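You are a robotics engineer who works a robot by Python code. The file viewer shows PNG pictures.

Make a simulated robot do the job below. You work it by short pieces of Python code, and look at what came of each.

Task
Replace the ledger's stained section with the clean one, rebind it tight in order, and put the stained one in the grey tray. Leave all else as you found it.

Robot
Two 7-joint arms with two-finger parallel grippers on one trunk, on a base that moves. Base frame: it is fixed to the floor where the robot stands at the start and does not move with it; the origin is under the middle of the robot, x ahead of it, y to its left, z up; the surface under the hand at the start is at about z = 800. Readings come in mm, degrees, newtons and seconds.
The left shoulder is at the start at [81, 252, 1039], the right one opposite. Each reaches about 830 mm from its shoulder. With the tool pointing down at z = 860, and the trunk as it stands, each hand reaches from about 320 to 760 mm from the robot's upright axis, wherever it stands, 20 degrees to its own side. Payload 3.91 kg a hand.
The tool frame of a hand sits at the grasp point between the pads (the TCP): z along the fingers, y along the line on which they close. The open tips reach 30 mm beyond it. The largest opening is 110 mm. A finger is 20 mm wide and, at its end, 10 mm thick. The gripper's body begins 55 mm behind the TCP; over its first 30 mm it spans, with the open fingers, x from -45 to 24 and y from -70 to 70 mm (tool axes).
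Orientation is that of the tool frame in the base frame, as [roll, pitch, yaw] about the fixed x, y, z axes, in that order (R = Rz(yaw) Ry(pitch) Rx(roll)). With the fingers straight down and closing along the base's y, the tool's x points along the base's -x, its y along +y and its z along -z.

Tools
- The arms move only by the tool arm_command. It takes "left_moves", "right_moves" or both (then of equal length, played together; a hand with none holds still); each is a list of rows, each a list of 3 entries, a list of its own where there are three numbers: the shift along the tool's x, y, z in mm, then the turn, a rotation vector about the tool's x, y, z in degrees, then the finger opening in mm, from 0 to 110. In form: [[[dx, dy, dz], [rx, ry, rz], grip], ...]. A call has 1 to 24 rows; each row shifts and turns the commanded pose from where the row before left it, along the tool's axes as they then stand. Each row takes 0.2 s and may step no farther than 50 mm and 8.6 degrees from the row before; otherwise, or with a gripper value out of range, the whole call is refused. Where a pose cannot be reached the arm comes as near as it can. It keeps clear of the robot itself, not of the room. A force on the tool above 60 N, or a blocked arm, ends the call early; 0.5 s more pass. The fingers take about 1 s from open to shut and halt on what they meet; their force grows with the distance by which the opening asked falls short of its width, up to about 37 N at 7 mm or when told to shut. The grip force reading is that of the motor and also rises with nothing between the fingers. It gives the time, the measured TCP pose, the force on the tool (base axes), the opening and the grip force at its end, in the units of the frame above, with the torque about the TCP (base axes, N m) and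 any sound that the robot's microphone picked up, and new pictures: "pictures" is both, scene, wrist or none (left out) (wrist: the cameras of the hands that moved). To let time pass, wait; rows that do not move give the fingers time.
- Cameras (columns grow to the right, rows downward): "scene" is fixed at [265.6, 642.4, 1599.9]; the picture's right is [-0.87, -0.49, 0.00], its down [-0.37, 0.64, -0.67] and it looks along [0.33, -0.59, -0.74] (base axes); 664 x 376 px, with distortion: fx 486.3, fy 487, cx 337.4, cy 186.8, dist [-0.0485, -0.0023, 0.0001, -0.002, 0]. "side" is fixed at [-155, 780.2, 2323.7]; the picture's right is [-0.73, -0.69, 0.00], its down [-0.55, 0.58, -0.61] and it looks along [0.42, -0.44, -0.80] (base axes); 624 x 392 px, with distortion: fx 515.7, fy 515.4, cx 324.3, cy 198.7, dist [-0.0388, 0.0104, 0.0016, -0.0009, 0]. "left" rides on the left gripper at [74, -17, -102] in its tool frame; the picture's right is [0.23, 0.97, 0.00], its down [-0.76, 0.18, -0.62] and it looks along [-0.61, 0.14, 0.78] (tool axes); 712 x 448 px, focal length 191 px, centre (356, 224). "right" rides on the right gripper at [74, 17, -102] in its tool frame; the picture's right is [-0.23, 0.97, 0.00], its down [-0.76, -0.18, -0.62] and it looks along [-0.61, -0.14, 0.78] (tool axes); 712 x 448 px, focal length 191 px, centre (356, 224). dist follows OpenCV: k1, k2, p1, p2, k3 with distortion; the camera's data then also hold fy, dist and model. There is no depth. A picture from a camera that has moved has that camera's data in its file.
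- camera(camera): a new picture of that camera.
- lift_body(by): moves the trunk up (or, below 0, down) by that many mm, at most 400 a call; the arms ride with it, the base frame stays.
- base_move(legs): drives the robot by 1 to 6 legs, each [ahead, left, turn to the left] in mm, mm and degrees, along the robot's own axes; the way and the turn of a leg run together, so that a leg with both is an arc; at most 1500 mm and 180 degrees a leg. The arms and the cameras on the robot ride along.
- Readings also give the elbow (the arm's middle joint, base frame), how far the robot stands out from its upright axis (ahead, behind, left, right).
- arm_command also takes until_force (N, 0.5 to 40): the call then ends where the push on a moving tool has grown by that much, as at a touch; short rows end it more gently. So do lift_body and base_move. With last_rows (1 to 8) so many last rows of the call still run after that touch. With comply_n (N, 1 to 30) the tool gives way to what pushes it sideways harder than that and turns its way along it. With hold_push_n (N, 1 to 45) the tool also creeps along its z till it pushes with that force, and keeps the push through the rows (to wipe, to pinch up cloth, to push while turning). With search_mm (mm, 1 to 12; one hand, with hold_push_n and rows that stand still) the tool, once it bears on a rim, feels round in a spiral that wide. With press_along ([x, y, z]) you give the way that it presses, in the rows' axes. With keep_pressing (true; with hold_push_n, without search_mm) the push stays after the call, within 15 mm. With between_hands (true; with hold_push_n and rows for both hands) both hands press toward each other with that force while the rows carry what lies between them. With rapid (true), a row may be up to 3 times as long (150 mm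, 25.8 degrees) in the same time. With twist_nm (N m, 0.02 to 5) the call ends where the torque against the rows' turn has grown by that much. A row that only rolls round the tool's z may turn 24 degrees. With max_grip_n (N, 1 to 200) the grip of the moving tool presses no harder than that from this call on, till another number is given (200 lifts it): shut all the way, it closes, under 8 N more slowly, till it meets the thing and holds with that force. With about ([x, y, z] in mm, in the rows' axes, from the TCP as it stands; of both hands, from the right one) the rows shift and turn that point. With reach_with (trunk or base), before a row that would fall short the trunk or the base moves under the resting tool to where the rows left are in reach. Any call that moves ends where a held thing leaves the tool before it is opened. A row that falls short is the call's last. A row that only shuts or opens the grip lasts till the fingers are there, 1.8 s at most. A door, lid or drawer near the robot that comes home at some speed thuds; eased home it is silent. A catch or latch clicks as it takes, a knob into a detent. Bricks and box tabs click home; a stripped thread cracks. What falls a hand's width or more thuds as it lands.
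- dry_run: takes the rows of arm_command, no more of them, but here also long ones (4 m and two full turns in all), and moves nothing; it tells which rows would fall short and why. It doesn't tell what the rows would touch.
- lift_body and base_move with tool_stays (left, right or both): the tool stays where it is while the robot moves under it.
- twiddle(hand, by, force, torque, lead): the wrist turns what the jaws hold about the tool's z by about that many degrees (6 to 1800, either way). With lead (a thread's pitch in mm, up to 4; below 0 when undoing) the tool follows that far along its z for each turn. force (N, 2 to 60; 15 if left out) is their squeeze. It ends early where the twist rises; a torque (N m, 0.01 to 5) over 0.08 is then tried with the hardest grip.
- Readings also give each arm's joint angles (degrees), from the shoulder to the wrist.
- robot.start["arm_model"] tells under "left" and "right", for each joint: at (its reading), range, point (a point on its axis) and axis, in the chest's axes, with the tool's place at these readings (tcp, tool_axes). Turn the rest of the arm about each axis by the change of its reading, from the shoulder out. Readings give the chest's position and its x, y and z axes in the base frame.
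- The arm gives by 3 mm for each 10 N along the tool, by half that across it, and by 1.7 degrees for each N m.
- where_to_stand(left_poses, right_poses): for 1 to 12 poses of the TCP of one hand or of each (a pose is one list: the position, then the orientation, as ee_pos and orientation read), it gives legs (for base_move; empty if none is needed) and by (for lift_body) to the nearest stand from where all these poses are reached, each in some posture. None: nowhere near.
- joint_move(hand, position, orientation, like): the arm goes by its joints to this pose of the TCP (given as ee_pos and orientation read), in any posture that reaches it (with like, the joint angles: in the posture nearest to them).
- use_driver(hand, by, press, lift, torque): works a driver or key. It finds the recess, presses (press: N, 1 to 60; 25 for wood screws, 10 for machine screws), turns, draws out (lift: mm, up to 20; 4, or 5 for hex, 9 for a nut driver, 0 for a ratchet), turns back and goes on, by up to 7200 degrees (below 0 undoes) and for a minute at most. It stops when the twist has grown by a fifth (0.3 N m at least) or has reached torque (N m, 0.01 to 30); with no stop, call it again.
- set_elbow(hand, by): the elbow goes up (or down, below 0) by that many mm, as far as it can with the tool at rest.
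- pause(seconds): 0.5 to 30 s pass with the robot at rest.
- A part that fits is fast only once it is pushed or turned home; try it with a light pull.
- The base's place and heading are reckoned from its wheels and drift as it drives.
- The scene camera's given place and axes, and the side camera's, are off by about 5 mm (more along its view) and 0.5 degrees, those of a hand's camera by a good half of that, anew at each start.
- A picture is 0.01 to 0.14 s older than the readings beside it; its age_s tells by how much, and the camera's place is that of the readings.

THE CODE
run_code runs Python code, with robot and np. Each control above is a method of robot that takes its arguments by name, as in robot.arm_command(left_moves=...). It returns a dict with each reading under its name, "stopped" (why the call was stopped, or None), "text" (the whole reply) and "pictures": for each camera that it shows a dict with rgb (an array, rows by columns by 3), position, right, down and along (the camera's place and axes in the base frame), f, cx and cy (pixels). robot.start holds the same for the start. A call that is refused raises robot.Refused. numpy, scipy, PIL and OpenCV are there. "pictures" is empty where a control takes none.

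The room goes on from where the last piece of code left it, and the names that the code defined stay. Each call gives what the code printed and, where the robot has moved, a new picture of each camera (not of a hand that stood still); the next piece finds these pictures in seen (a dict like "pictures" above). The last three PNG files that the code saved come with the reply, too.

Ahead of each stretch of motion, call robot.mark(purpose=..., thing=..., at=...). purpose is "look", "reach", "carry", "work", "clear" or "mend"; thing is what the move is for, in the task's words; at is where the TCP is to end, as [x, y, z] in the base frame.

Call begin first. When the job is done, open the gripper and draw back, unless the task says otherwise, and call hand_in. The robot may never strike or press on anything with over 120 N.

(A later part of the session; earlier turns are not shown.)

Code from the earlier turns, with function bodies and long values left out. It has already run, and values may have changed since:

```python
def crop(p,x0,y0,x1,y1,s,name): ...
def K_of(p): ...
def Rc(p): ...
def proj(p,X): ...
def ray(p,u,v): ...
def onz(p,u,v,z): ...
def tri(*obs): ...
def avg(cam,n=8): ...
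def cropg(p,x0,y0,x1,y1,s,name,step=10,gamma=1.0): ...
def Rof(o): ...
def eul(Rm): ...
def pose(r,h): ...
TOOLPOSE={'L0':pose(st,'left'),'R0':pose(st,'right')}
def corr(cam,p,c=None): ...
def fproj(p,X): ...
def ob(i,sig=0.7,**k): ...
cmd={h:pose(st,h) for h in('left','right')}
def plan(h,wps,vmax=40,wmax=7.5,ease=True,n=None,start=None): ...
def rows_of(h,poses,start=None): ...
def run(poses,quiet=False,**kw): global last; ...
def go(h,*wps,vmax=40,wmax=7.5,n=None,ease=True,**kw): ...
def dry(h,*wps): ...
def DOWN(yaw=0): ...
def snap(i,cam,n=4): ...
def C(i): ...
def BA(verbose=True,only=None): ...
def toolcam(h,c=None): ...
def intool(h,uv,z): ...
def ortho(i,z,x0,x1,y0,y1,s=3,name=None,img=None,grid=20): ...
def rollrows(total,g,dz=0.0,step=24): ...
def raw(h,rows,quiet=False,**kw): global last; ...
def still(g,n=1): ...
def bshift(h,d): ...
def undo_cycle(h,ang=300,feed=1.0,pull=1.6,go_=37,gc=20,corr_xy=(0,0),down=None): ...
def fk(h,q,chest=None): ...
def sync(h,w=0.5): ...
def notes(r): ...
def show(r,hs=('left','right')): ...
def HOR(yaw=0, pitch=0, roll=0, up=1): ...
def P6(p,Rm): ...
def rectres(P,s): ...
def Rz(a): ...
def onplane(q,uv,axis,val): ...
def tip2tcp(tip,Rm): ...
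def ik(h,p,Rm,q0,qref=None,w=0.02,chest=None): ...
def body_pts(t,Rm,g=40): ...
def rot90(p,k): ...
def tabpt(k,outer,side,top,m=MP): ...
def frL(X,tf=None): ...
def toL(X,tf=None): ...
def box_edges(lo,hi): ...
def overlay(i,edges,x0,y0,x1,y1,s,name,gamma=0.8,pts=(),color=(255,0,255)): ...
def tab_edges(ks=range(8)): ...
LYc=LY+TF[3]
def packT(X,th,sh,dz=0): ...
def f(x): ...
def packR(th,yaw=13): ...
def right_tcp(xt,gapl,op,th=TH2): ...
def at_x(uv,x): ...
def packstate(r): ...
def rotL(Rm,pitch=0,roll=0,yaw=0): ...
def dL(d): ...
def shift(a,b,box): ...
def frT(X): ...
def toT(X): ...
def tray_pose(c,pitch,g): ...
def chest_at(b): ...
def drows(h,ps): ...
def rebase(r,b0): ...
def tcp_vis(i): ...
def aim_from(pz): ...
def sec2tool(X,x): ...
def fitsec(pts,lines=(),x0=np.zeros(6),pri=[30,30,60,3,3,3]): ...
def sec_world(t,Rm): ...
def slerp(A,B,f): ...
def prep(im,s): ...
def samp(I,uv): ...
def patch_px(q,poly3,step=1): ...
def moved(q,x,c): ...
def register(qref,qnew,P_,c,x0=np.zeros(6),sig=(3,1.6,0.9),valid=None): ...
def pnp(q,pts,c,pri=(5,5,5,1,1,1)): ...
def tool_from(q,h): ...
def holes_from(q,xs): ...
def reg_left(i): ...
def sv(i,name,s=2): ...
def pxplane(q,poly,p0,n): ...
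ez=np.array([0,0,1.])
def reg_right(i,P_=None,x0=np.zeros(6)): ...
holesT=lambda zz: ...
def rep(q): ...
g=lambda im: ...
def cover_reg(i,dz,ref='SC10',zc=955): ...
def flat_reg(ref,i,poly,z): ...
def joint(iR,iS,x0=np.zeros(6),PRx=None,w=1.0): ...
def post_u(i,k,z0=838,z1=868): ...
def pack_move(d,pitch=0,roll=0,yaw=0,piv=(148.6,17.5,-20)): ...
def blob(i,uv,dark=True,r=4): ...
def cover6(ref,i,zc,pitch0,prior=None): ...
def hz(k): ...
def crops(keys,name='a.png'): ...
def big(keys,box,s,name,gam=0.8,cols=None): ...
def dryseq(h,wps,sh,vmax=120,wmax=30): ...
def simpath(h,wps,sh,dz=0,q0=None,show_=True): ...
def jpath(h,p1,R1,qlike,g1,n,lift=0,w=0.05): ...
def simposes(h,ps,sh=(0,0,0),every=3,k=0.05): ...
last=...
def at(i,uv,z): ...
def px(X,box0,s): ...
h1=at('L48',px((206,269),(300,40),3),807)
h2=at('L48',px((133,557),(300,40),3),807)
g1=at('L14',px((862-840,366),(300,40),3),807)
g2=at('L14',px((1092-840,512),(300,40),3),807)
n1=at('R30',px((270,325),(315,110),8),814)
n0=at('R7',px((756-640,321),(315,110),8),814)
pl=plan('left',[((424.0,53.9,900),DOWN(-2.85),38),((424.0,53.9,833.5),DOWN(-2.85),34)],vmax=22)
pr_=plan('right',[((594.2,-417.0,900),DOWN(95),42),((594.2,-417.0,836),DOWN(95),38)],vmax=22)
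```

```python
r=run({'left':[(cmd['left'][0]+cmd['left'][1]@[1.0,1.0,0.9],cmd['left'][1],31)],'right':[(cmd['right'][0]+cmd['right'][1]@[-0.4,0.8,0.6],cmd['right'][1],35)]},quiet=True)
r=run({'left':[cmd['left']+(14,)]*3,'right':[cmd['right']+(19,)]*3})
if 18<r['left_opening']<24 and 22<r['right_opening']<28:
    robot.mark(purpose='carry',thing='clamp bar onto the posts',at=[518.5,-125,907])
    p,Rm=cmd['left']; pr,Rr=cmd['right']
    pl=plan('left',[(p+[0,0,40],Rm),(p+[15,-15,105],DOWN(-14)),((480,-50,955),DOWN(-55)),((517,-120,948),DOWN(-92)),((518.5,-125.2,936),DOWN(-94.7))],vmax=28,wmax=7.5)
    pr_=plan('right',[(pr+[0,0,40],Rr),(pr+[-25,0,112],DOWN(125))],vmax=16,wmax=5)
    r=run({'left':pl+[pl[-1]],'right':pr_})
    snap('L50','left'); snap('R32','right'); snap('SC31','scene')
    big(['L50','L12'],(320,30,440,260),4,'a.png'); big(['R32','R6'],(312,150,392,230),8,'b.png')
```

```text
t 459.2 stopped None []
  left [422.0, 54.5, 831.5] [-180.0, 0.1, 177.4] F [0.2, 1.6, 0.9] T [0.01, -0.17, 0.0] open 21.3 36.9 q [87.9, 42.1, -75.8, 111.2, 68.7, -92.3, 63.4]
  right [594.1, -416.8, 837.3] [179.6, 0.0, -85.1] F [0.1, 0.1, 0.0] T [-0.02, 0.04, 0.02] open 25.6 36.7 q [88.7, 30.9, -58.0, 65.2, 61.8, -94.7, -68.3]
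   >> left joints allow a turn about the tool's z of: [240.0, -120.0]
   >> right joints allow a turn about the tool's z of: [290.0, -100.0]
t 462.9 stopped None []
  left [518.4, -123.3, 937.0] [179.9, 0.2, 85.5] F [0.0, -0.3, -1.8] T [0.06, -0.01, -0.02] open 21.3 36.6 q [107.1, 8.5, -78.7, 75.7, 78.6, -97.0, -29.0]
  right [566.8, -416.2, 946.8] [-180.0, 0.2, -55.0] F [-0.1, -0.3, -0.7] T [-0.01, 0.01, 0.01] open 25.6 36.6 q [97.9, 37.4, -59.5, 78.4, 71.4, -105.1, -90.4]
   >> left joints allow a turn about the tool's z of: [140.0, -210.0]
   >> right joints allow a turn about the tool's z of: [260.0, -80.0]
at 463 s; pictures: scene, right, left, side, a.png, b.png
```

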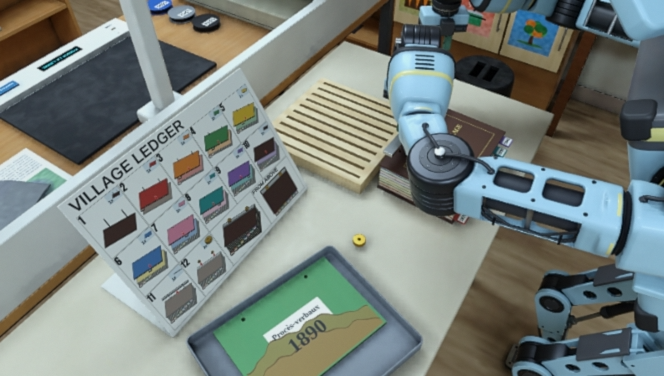

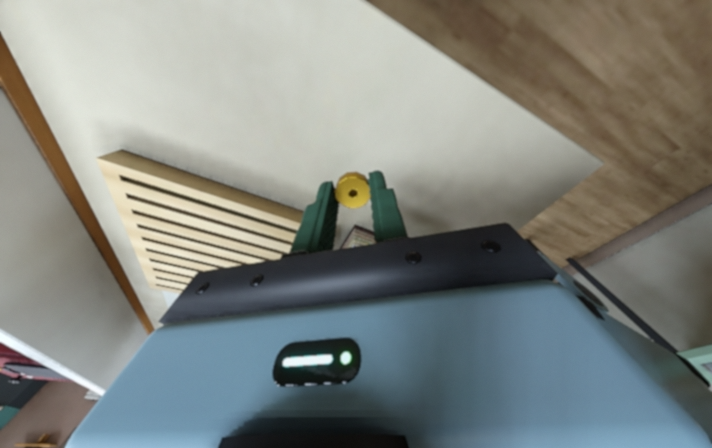

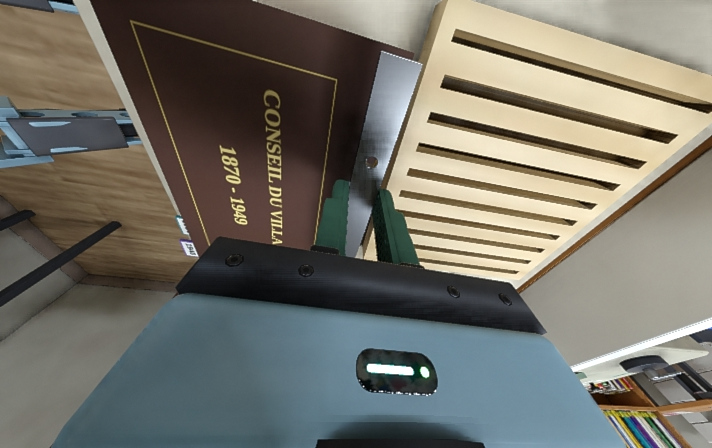

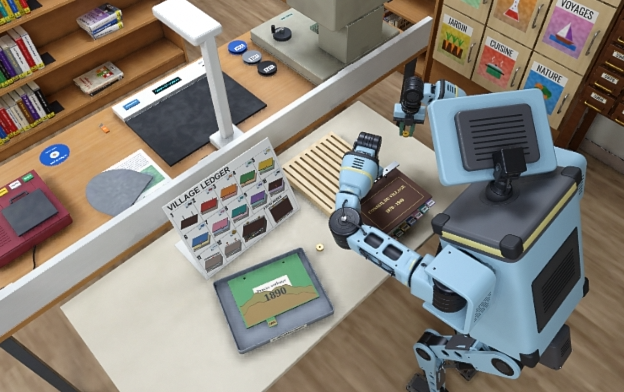

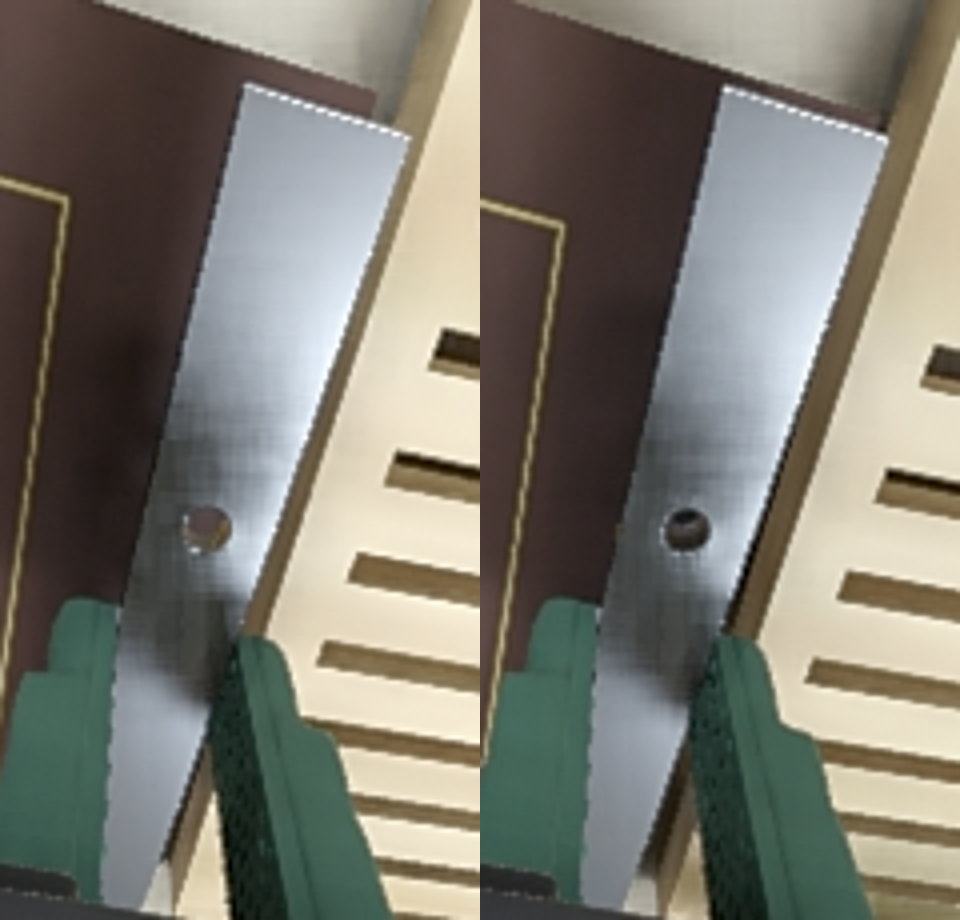

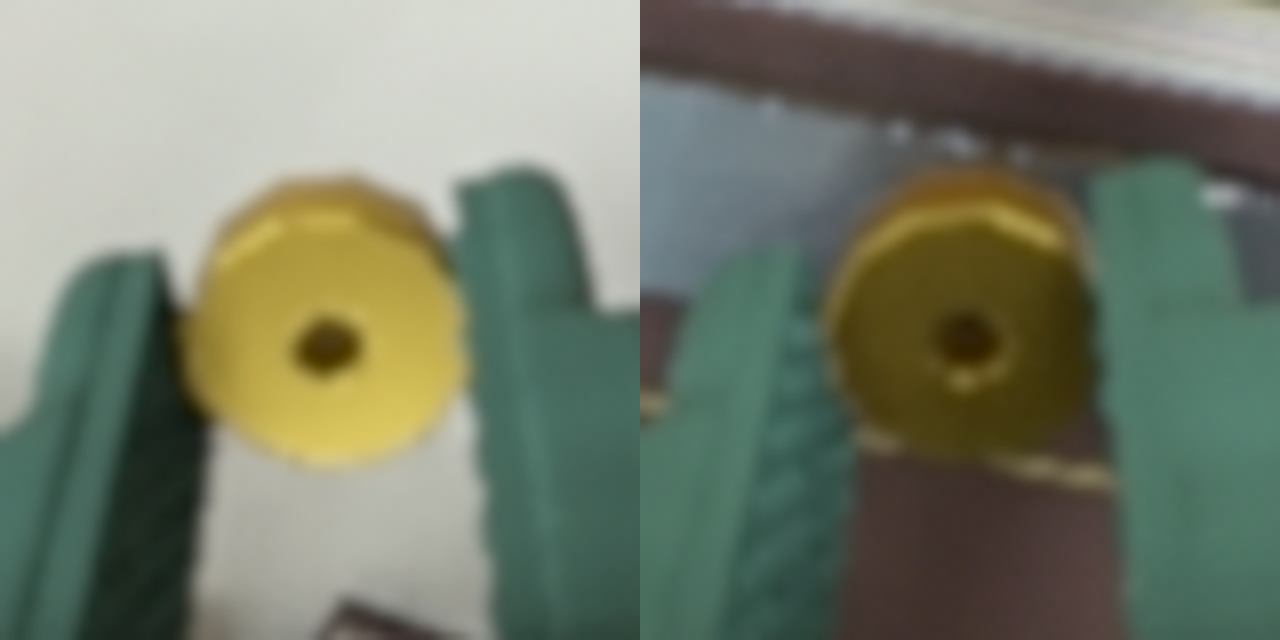

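```python
Q11=C('L11'); T11=tool_from(Q11,'left')
Pcov=np.r_[pxplane(Q11,[(130,5),(215,2),(372,40),(345,170),(325,172),(305,235),(215,232)],(0,0,875),ez)[::2]]
HBAR=np.array([[29.1,0,32],[29.1-140,0,32]])
def barrep(q):
    t,Rm=tool_from(q,'left'); X=HBAR@Rm.T+t; return X
ref=barrep(Q11); print('ref',ref)
def reg_bar(i,x0):
    q=C(i); c=pose(last,'left')[0] if i not in TOOLPOSE else TOOLPOSE[i][0]; x,e,a=register(Q11,q,Pcov,c,x0=x0,sig=(4,2,1),valid=lambda uv:(uv[:,1]<232)&(uv[:,0]<345+(170-uv[:,1])*0.2))
    X=barrep(moved(q,x,c)); print(i,x,round(e,3),round(a,3),'holes-ref (ledger axes)',((X-ref)@Rz(LYc)).round(2).tolist()); return X-ref
reg_bar('L12',[0,0,0,0,0,0]); d50=reg_bar('L50',[-3,-2,0,0,0,0])
print('cover',cover6('SC4','SC29',875,0,[-1,0,0,0,0,0]))
print('left post',flat_reg('SC4','SC29',[(396,141),(403,141),(403,149),(396,149)],888),'right post',flat_reg('SC4','SC29',[(425,108),(432,108),(431,115),(425,115)],888))
print('back corner',flat_reg('SC4','SC29',[(374,184),(379,184),(390,194),(386,197),(374,191)],805))
```

```text
ref [[ 516.7  -95.9  877.8]
 [ 505.  -235.4  877.7]]
L12 [-2.7  0.9  1.9  0.1 -0.4 -0. ] 0.027 0.107 holes-ref (ledger axes) [[-0.49, 0.23, 23.9], [-0.68, 0.24, 23.43]]
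L50 [-1.  -2.6  1.8  0.1 -0.4 -0.1] 0.029 0.107 holes-ref (ledger axes) [[2.88, -2.12, 29.29], [3.11, -2.12, 29.73]]
cover ([-1.27, 0.42, 0.01, 0.03, -0.04, 0.04], np.float64(0.01758441386789513))
left post ([-0.41, -0.58], np.float32(0.03041348)) right post ([-0.96, 0.48], np.float32(0.06519581))
back corner ([-0.2, -0.13], np.float32(0.02379307))
at 463 s; pictures: none, as the robot has not moved
```

```python
p,Rm=cmd['left']; ps=plan('left',[(p+dL([-2.4,1.7,-6]),rotL(Rm,yaw=-0.08))],vmax=3)
r=run({'left':ps+[ps[-1]]})
snap('L51','left'); d=reg_bar('L51',[-1,-2,1,0,0,0]); big(['L51','L12'],(345,135,400,190),12,'a.png',gam=0.7)
```

```text
t 464.4 stopped None []
  left [517.1, -122.6, 930.0] [179.9, 0.1, 85.6] F [0.4, -0.2, -1.0] T [0.05, 0.03, 0.02] open 21.3 36.2 q [106.5, 8.9, -78.9, 76.5, 78.2, -96.7, -28.5]
   >> left joints allow a turn about the tool's z of: [140.0, -210.0]
L51 [-3.2 -2.9  1.1  0.1 -0.3 -0.1] 0.027 0.107 holes-ref (ledger axes) [[0.11, -1.0, 23.17], [0.39, -1.0, 23.41]]
at 464 s; pictures: scene, left, side, a.png
```

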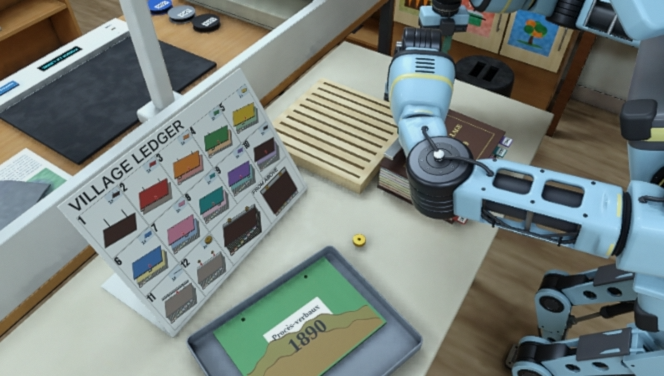

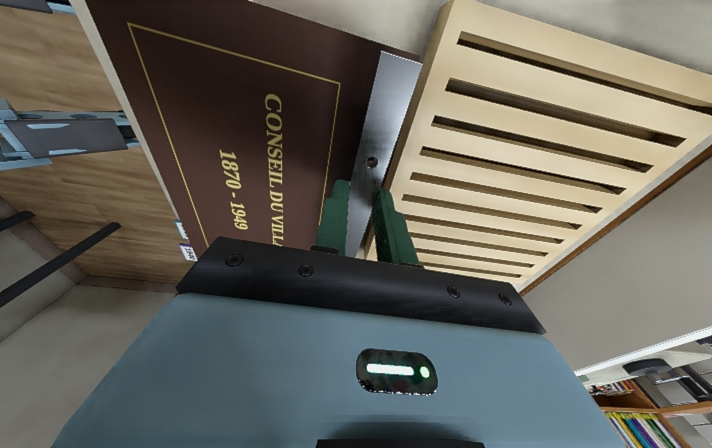

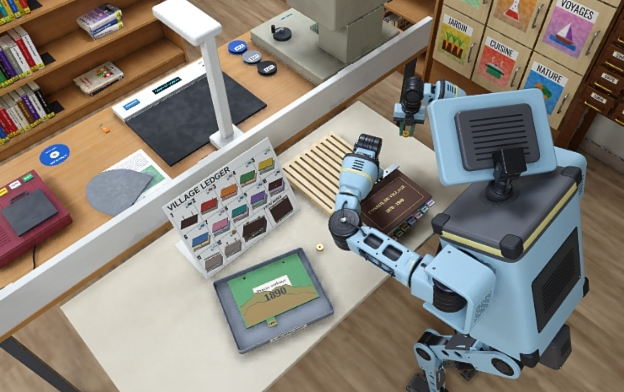

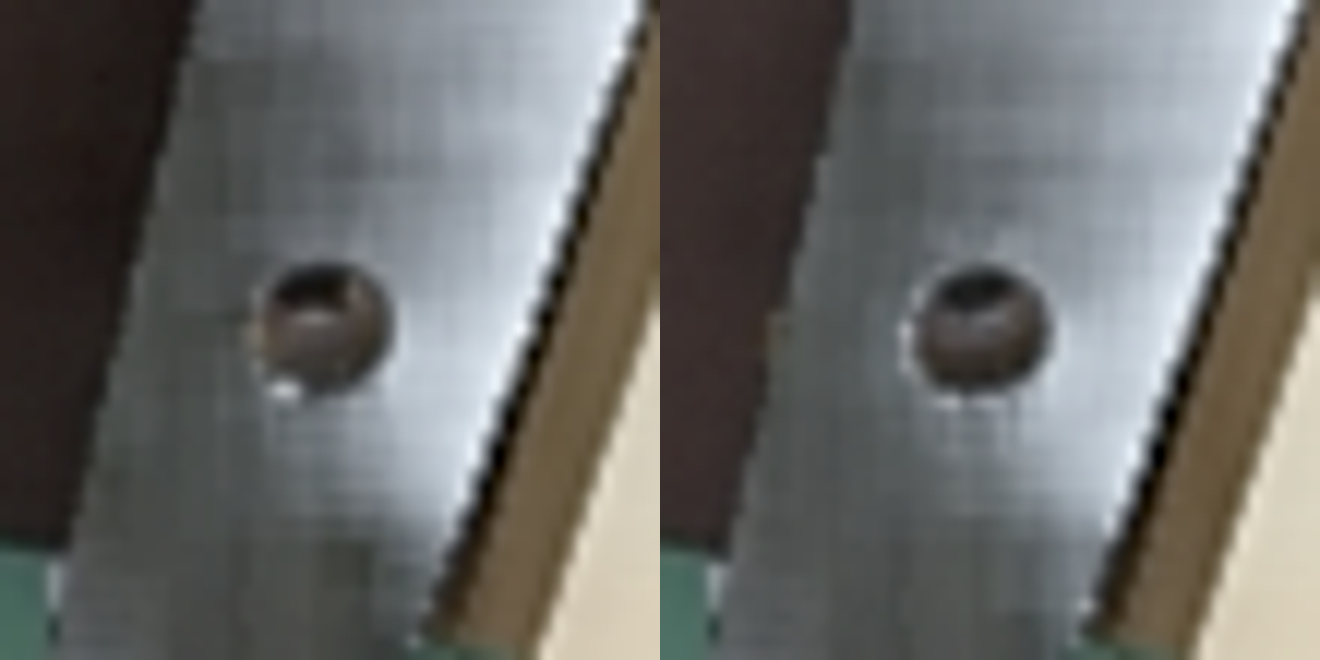

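```python
p,Rm=cmd['left']; p1=p+dL([0.2,0.6,-1.5]); ps=plan('left',[(p1,Rm),(p1+[0,0,-21.3],Rm)],vmax=3)
r=run({'left':ps+[ps[-1]]*2},until_force=3); print(r.get('left_mean force'))
snap('L52','left'); d=reg_bar('L52',[-1,-2,1,0,0,0]); big(['L52','L11'],(320,30,440,260),4,'a.png',gam=0.7)
```

```text
t 465.9 stopped stopped in row 5 (left hand): the force on the tool changed by as much as was asked; the commanded pose now lies on the row's line, as far along as the tool got []
  left [515.8, -121.9, 924.3] [179.8, 0.2, 85.6] F [1.0, -2.7, -0.8] T [0.0, 0.01, 0.04] open 21.3 36.2 q [105.8, 9.1, -79.0, 76.6, 77.7, -96.2, -28.6]
   >> left joints allow a turn about the tool's z of: [140.0, -210.0]
   >> stopped in row 5 (left hand): the force on the tool changed by as much as was asked; the commanded pose now lies on the row's line, as far along as the tool got
None
L52 [-2.3 -3.4  1.3  0.  -0.1 -0.2] 0.024 0.107 holes-ref (ledger axes) [[0.74, -0.28, 16.45], [1.08, -0.28, 17.14]]
at 466 s; pictures: scene, left, side, a.png
```

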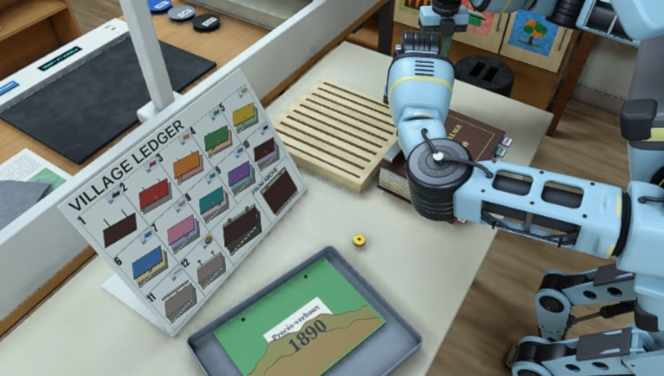

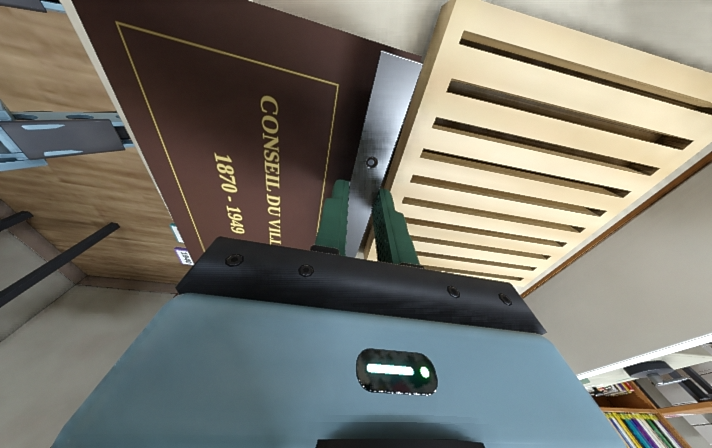

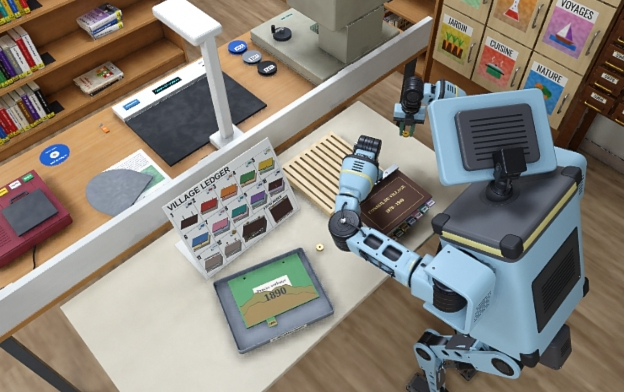

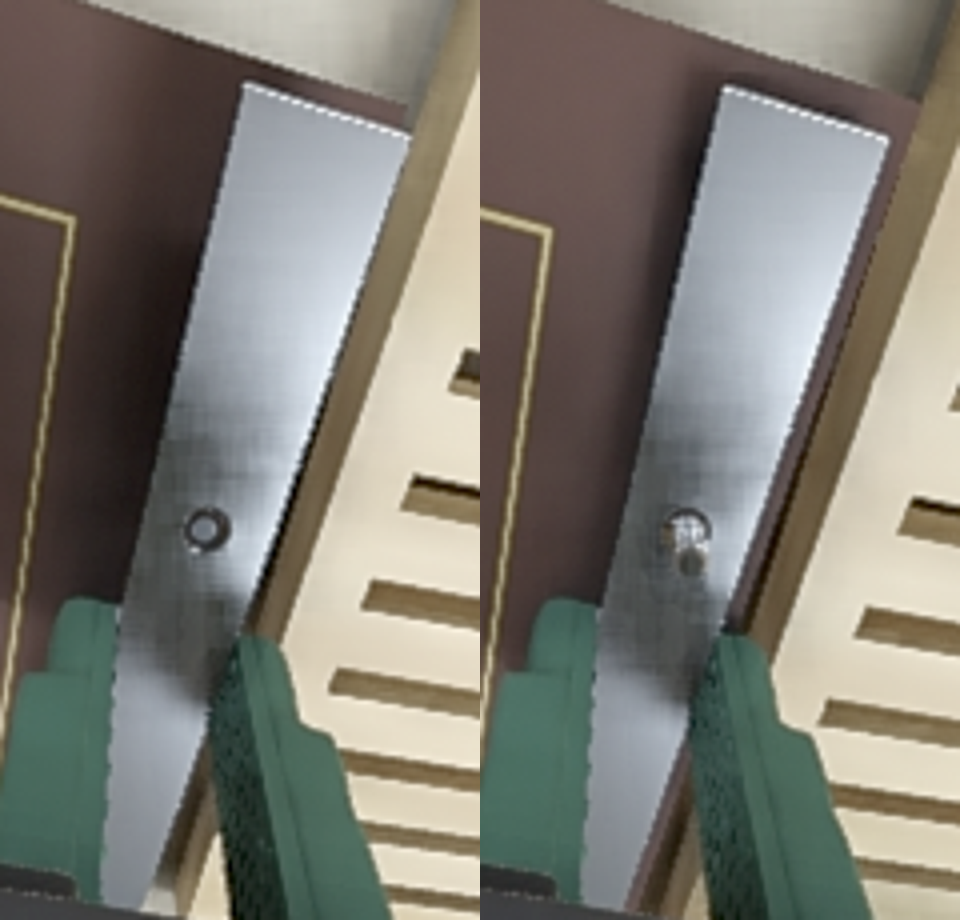

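```python
p,Rm=cmd['left']; p1=p+dL([0.15,-0.5,-1.5]); ps=plan('left',[(p1,Rm),(p1+[0,0,-14.8],Rm)],vmax=3)
r=run({'left':ps+[ps[-1]]*2},until_force=6); print(r.get('left_mean force'))
snap('L53','left'); d=reg_bar('L53',[-1,-2,1,0,0,0]); big(['L53','L11'],(320,30,440,260),4,'a.png',gam=0.7)
```

```text
t 467.6 stopped stopped in row 6 (left hand): the force on the tool changed by as much as was asked; the commanded pose now lies on the row's line, as far along as the tool got []
  left [516.1, -123.1, 916.3] [179.9, 0.1, 85.6] F [-0.1, 0.8, -0.1] T [0.07, 0.01, 0.01] open 21.3 35.5 q [105.1, 8.9, -79.4, 76.3, 77.0, -95.7, -28.8]
   >> left joints allow a turn about the tool's z of: [140.0, -210.0]
   >> stopped in row 6 (left hand): the force on the tool changed by as much as was asked; the commanded pose now lies on the row's line, as far along as the tool got
None
L53 [-1.4 -2.1  0.4  0.  -0.1 -0.2] 0.022 0.107 holes-ref (ledger axes) [[0.4, -0.36, 8.17], [0.68, -0.36, 8.47]]
at 468 s; pictures: scene, left, side, a.png
```

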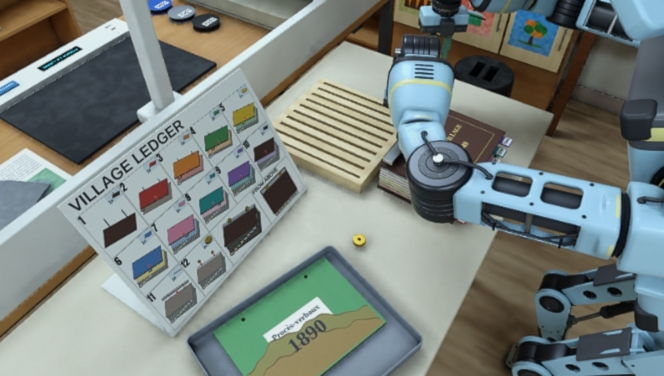

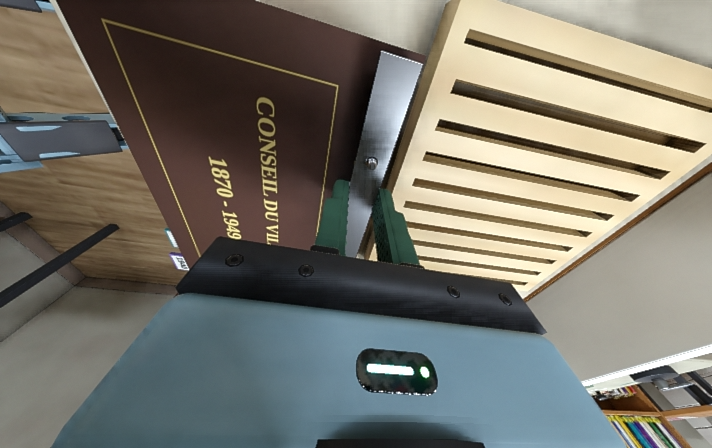

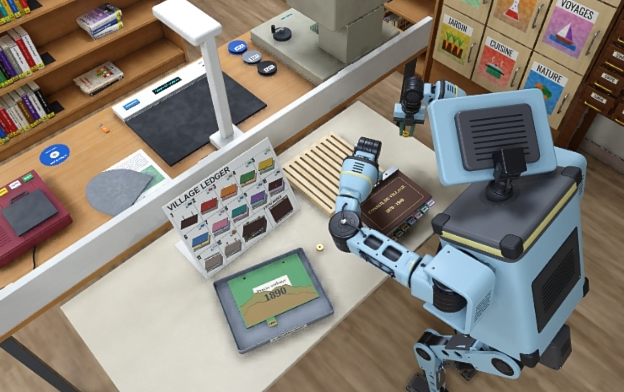

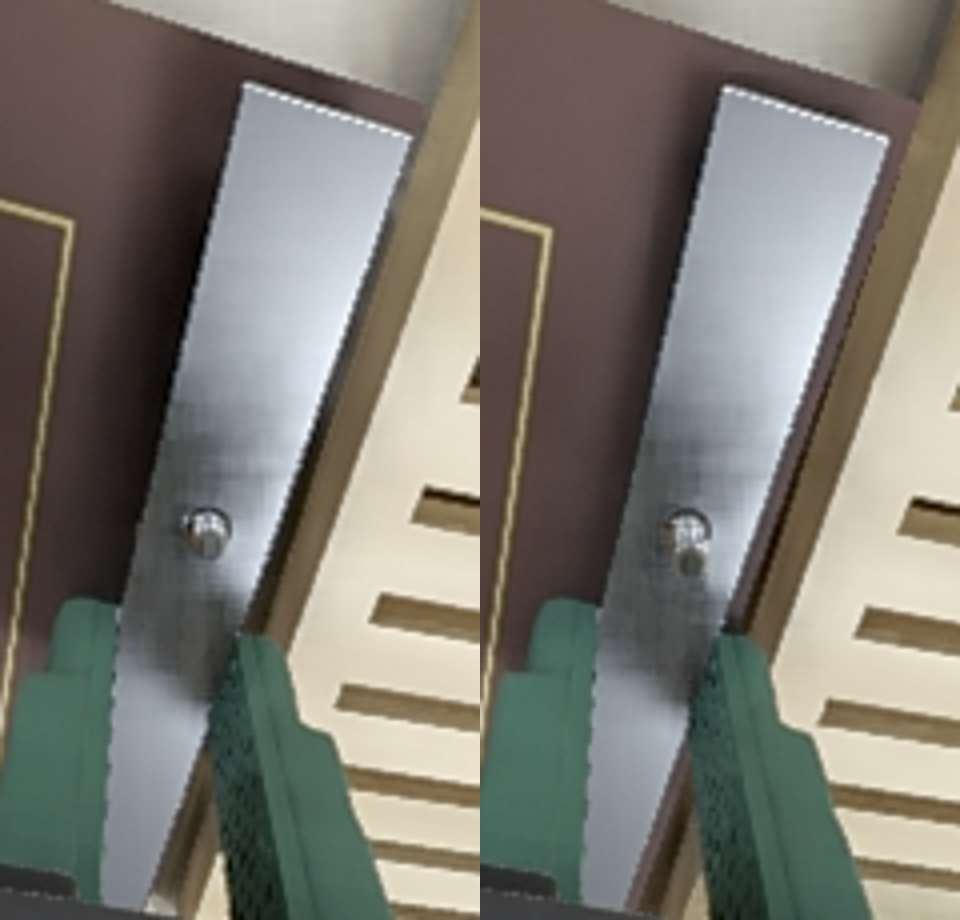

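```python
p,Rm=cmd['left']; ps=plan('left',[(p+[0,0,-8.2],Rm)],vmax=3)
r=run({'left':ps+[ps[-1]]*2},until_force=12); print(r.get('left_mean force'))
snap('L54','left'); d=reg_bar('L54',[-1,-2,1,0,0,0]); big(['L54','L11'],(320,30,440,260),4,'a.png',gam=0.7)
```

```text
t 468.9 stopped None []
  left [517.0, -123.0, 911.6] [179.8, 0.9, 85.2] F [0.1, -1.1, 6.5] T [-0.27, 0.0, 0.11] open 21.3 36.7 q [104.5, 9.1, -79.2, 76.3, 76.7, -94.8, -29.4]
   >> left joints allow a turn about the tool's z of: [140.0, -210.0]
[-0.24, -1.13, 6.31]
L54 [-3.2 -2.4  0.4  0.  -0.  -0.3] 0.014 0.107 holes-ref (ledger axes) [[0.89, -1.65, 2.9], [0.37, -1.62, 5.34]]
at 469 s; pictures: scene, left, side, a.png
```

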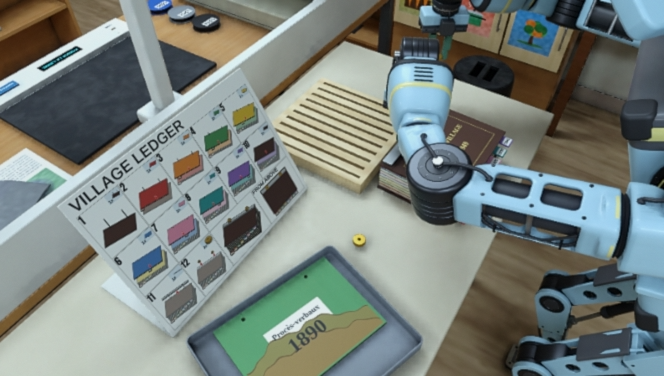

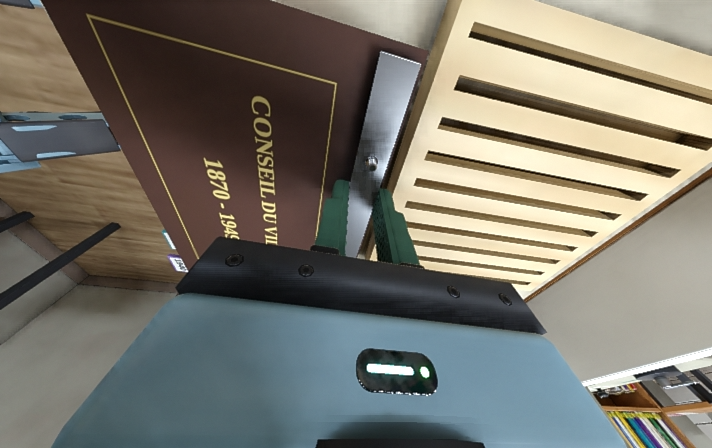

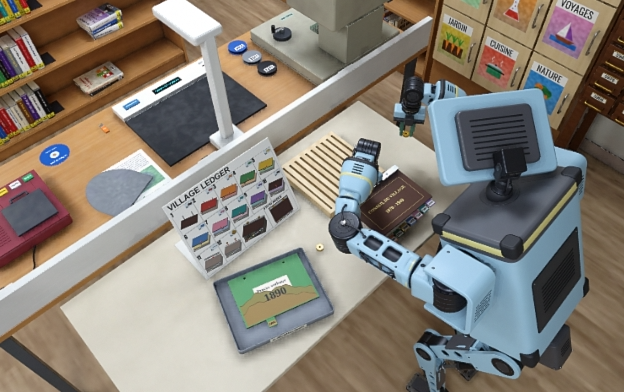

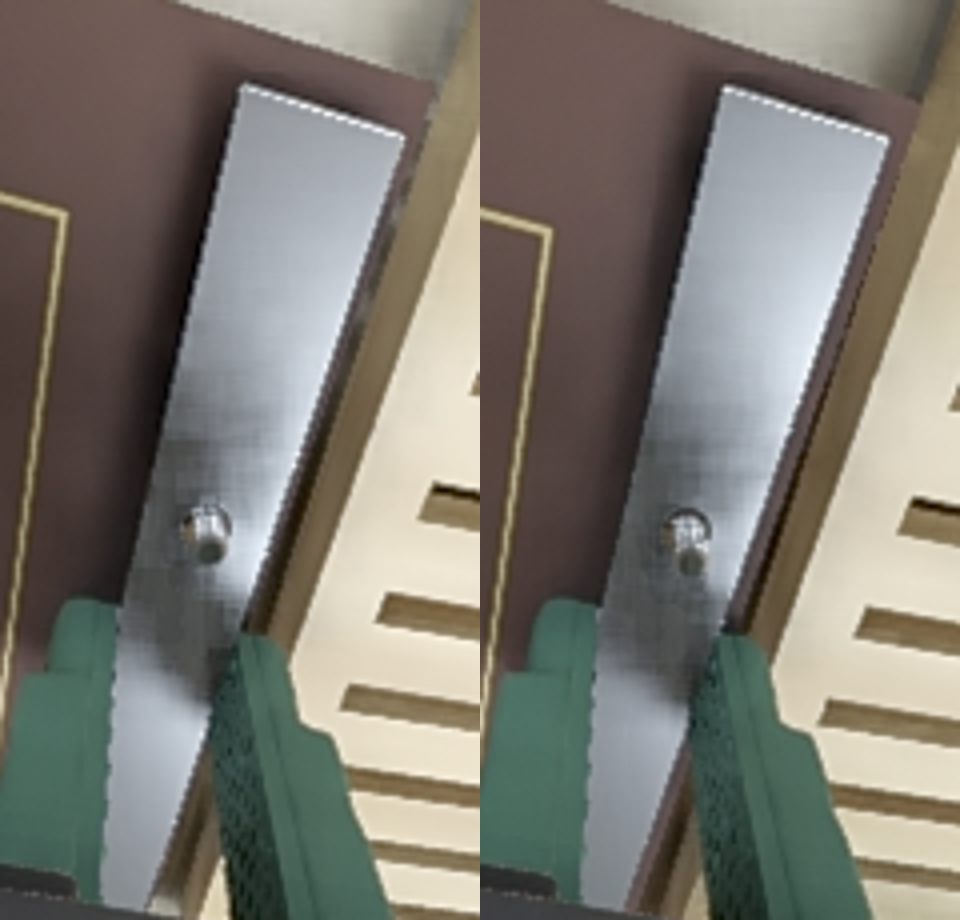

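```python
r=raw('left',[[bshift('left',[0,0,1.2]),[0,0,0],31]]+still(31,3))
snap('L55','left'); d=reg_bar('L55',[-1,-2,1,0,0,0]); big(['L54','L55','L10'],(320,30,440,260),4,'a.png',gam=0.7)
snap('SC32','scene')
```

```text
t 469.8 stopped None []
  left [516.6, -123.0, 907.8] [180.0, 0.3, 85.2] F [-0.9, 0.0, 1.2] T [-0.04, 0.03, 0.05] open 31.0 0.0 q [104.4, 9.0, -79.5, 76.0, 76.5, -95.0, -29.4]
   >> left joints allow a turn about the tool's z of: [140.0, -210.0]
   mean [0.38, 0.03, -0.13] elbow [359.3, 146.7, 1081.8]
L55 [-1.2 -2.9 -0.1 -0.   0.1 -0.2] 0.014 0.106 holes-ref (ledger axes) [[0.8, -0.25, 0.17], [0.33, -0.24, 1.15]]
at 470 s; pictures: scene, left, side, a.png
```

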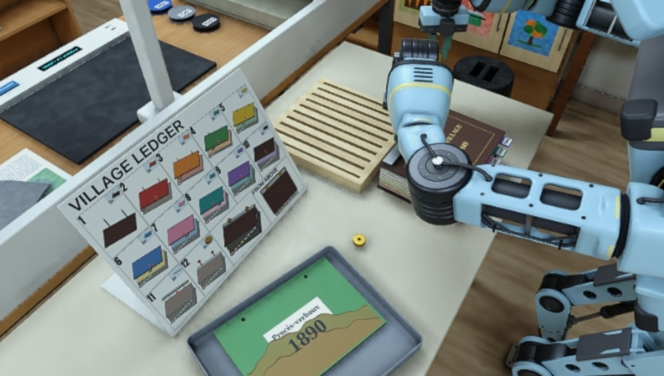

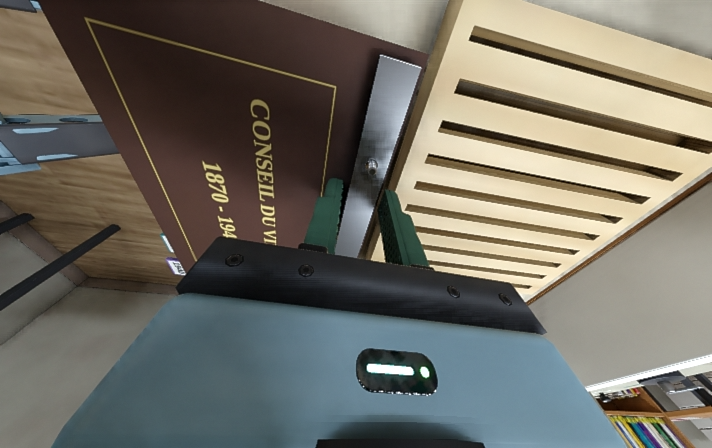

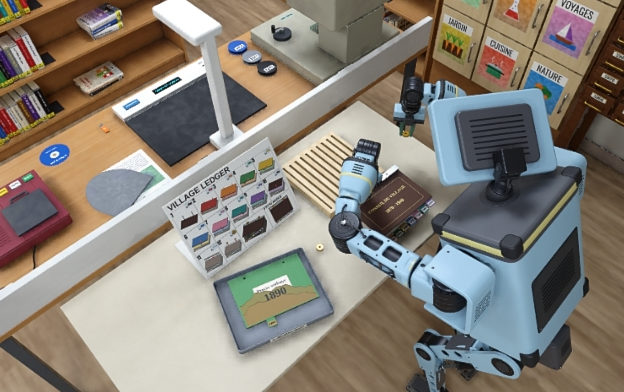

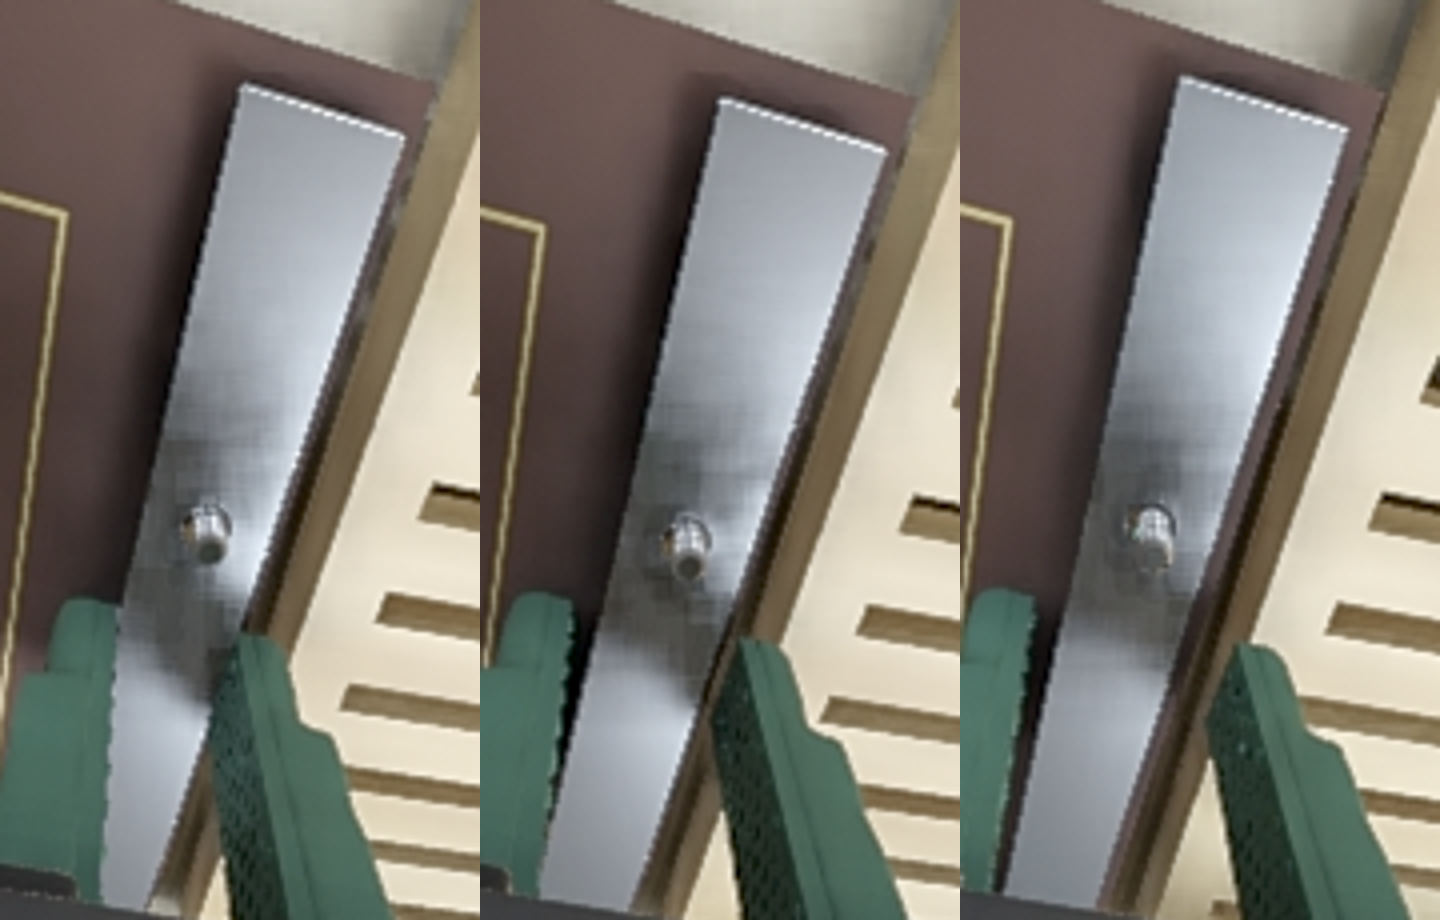

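```python
robot.mark(purpose='carry',thing='right nut to the right post (left hand to the left nut)',at=[509,-235,946])
p,Rm=cmd['left']; pr,Rr=cmd['right']
pl=plan('left',[(p+[0,0,32],Rm,34),((512,-60,955),DOWN(-72),38),((503,100,935),DOWN(-8),42),((502,118.3,895),DOWN(0),42)],vmax=26,wmax=7.5)
N=len(pl)
pr_=[cmd['right']+(19,)]*3+plan('right',[((512,-245,953),DOWN(190)),((508.5,-235.3,946),DOWN(195))],vmax=26,wmax=7.5,n=N-3)
print(N,[round(np.linalg.norm(a[0]-b[0])) for a,b in zip(pl,pr_)],max(np.linalg.norm(x[1]) for x in rows_of('right',pr_)))
print(robot.dry_run(left_moves=rows_of('left',pl),right_moves=rows_of('right',pr_))['text'])
r=run({'left':pl+[pl[-1]],'right':pr_})
snap('L56','left'); snap('R33','right'); snap('SC33','scene'); snap('SD33','side')
sv('R33','a.png'); sv('L56','b.png')
```

```text
16 [299, 301, 322, 336, 340, 342, 344, 346, 348, 351, 353, 355, 358, 358, 357, 357] 5.9322
every row is in reach
t 473.5 stopped None []
  left [501.8, 119.1, 895.8] [179.9, 0.0, 179.8] F [0.7, 1.2, 0.1] T [0.01, -0.01, 0.02] open 42.1 0.1 q [95.8, 43.8, -70.7, 96.5, 75.8, -96.2, 49.0]
  right [509.5, -235.2, 945.3] [179.9, 0.1, 15.1] F [0.3, 0.2, 0.5] T [0.0, 0.0, -0.01] open 25.6 35.9 q [103.0, 23.8, -72.0, 89.9, 77.5, -102.3, -132.1]
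   >> left joints allow a turn about the tool's z of: [220.0, -130.0]
   >> right joints allow a turn about the tool's z of: [310.0, -40.0]
at 474 s; pictures: scene, right, left, side, a.png, b.png
```

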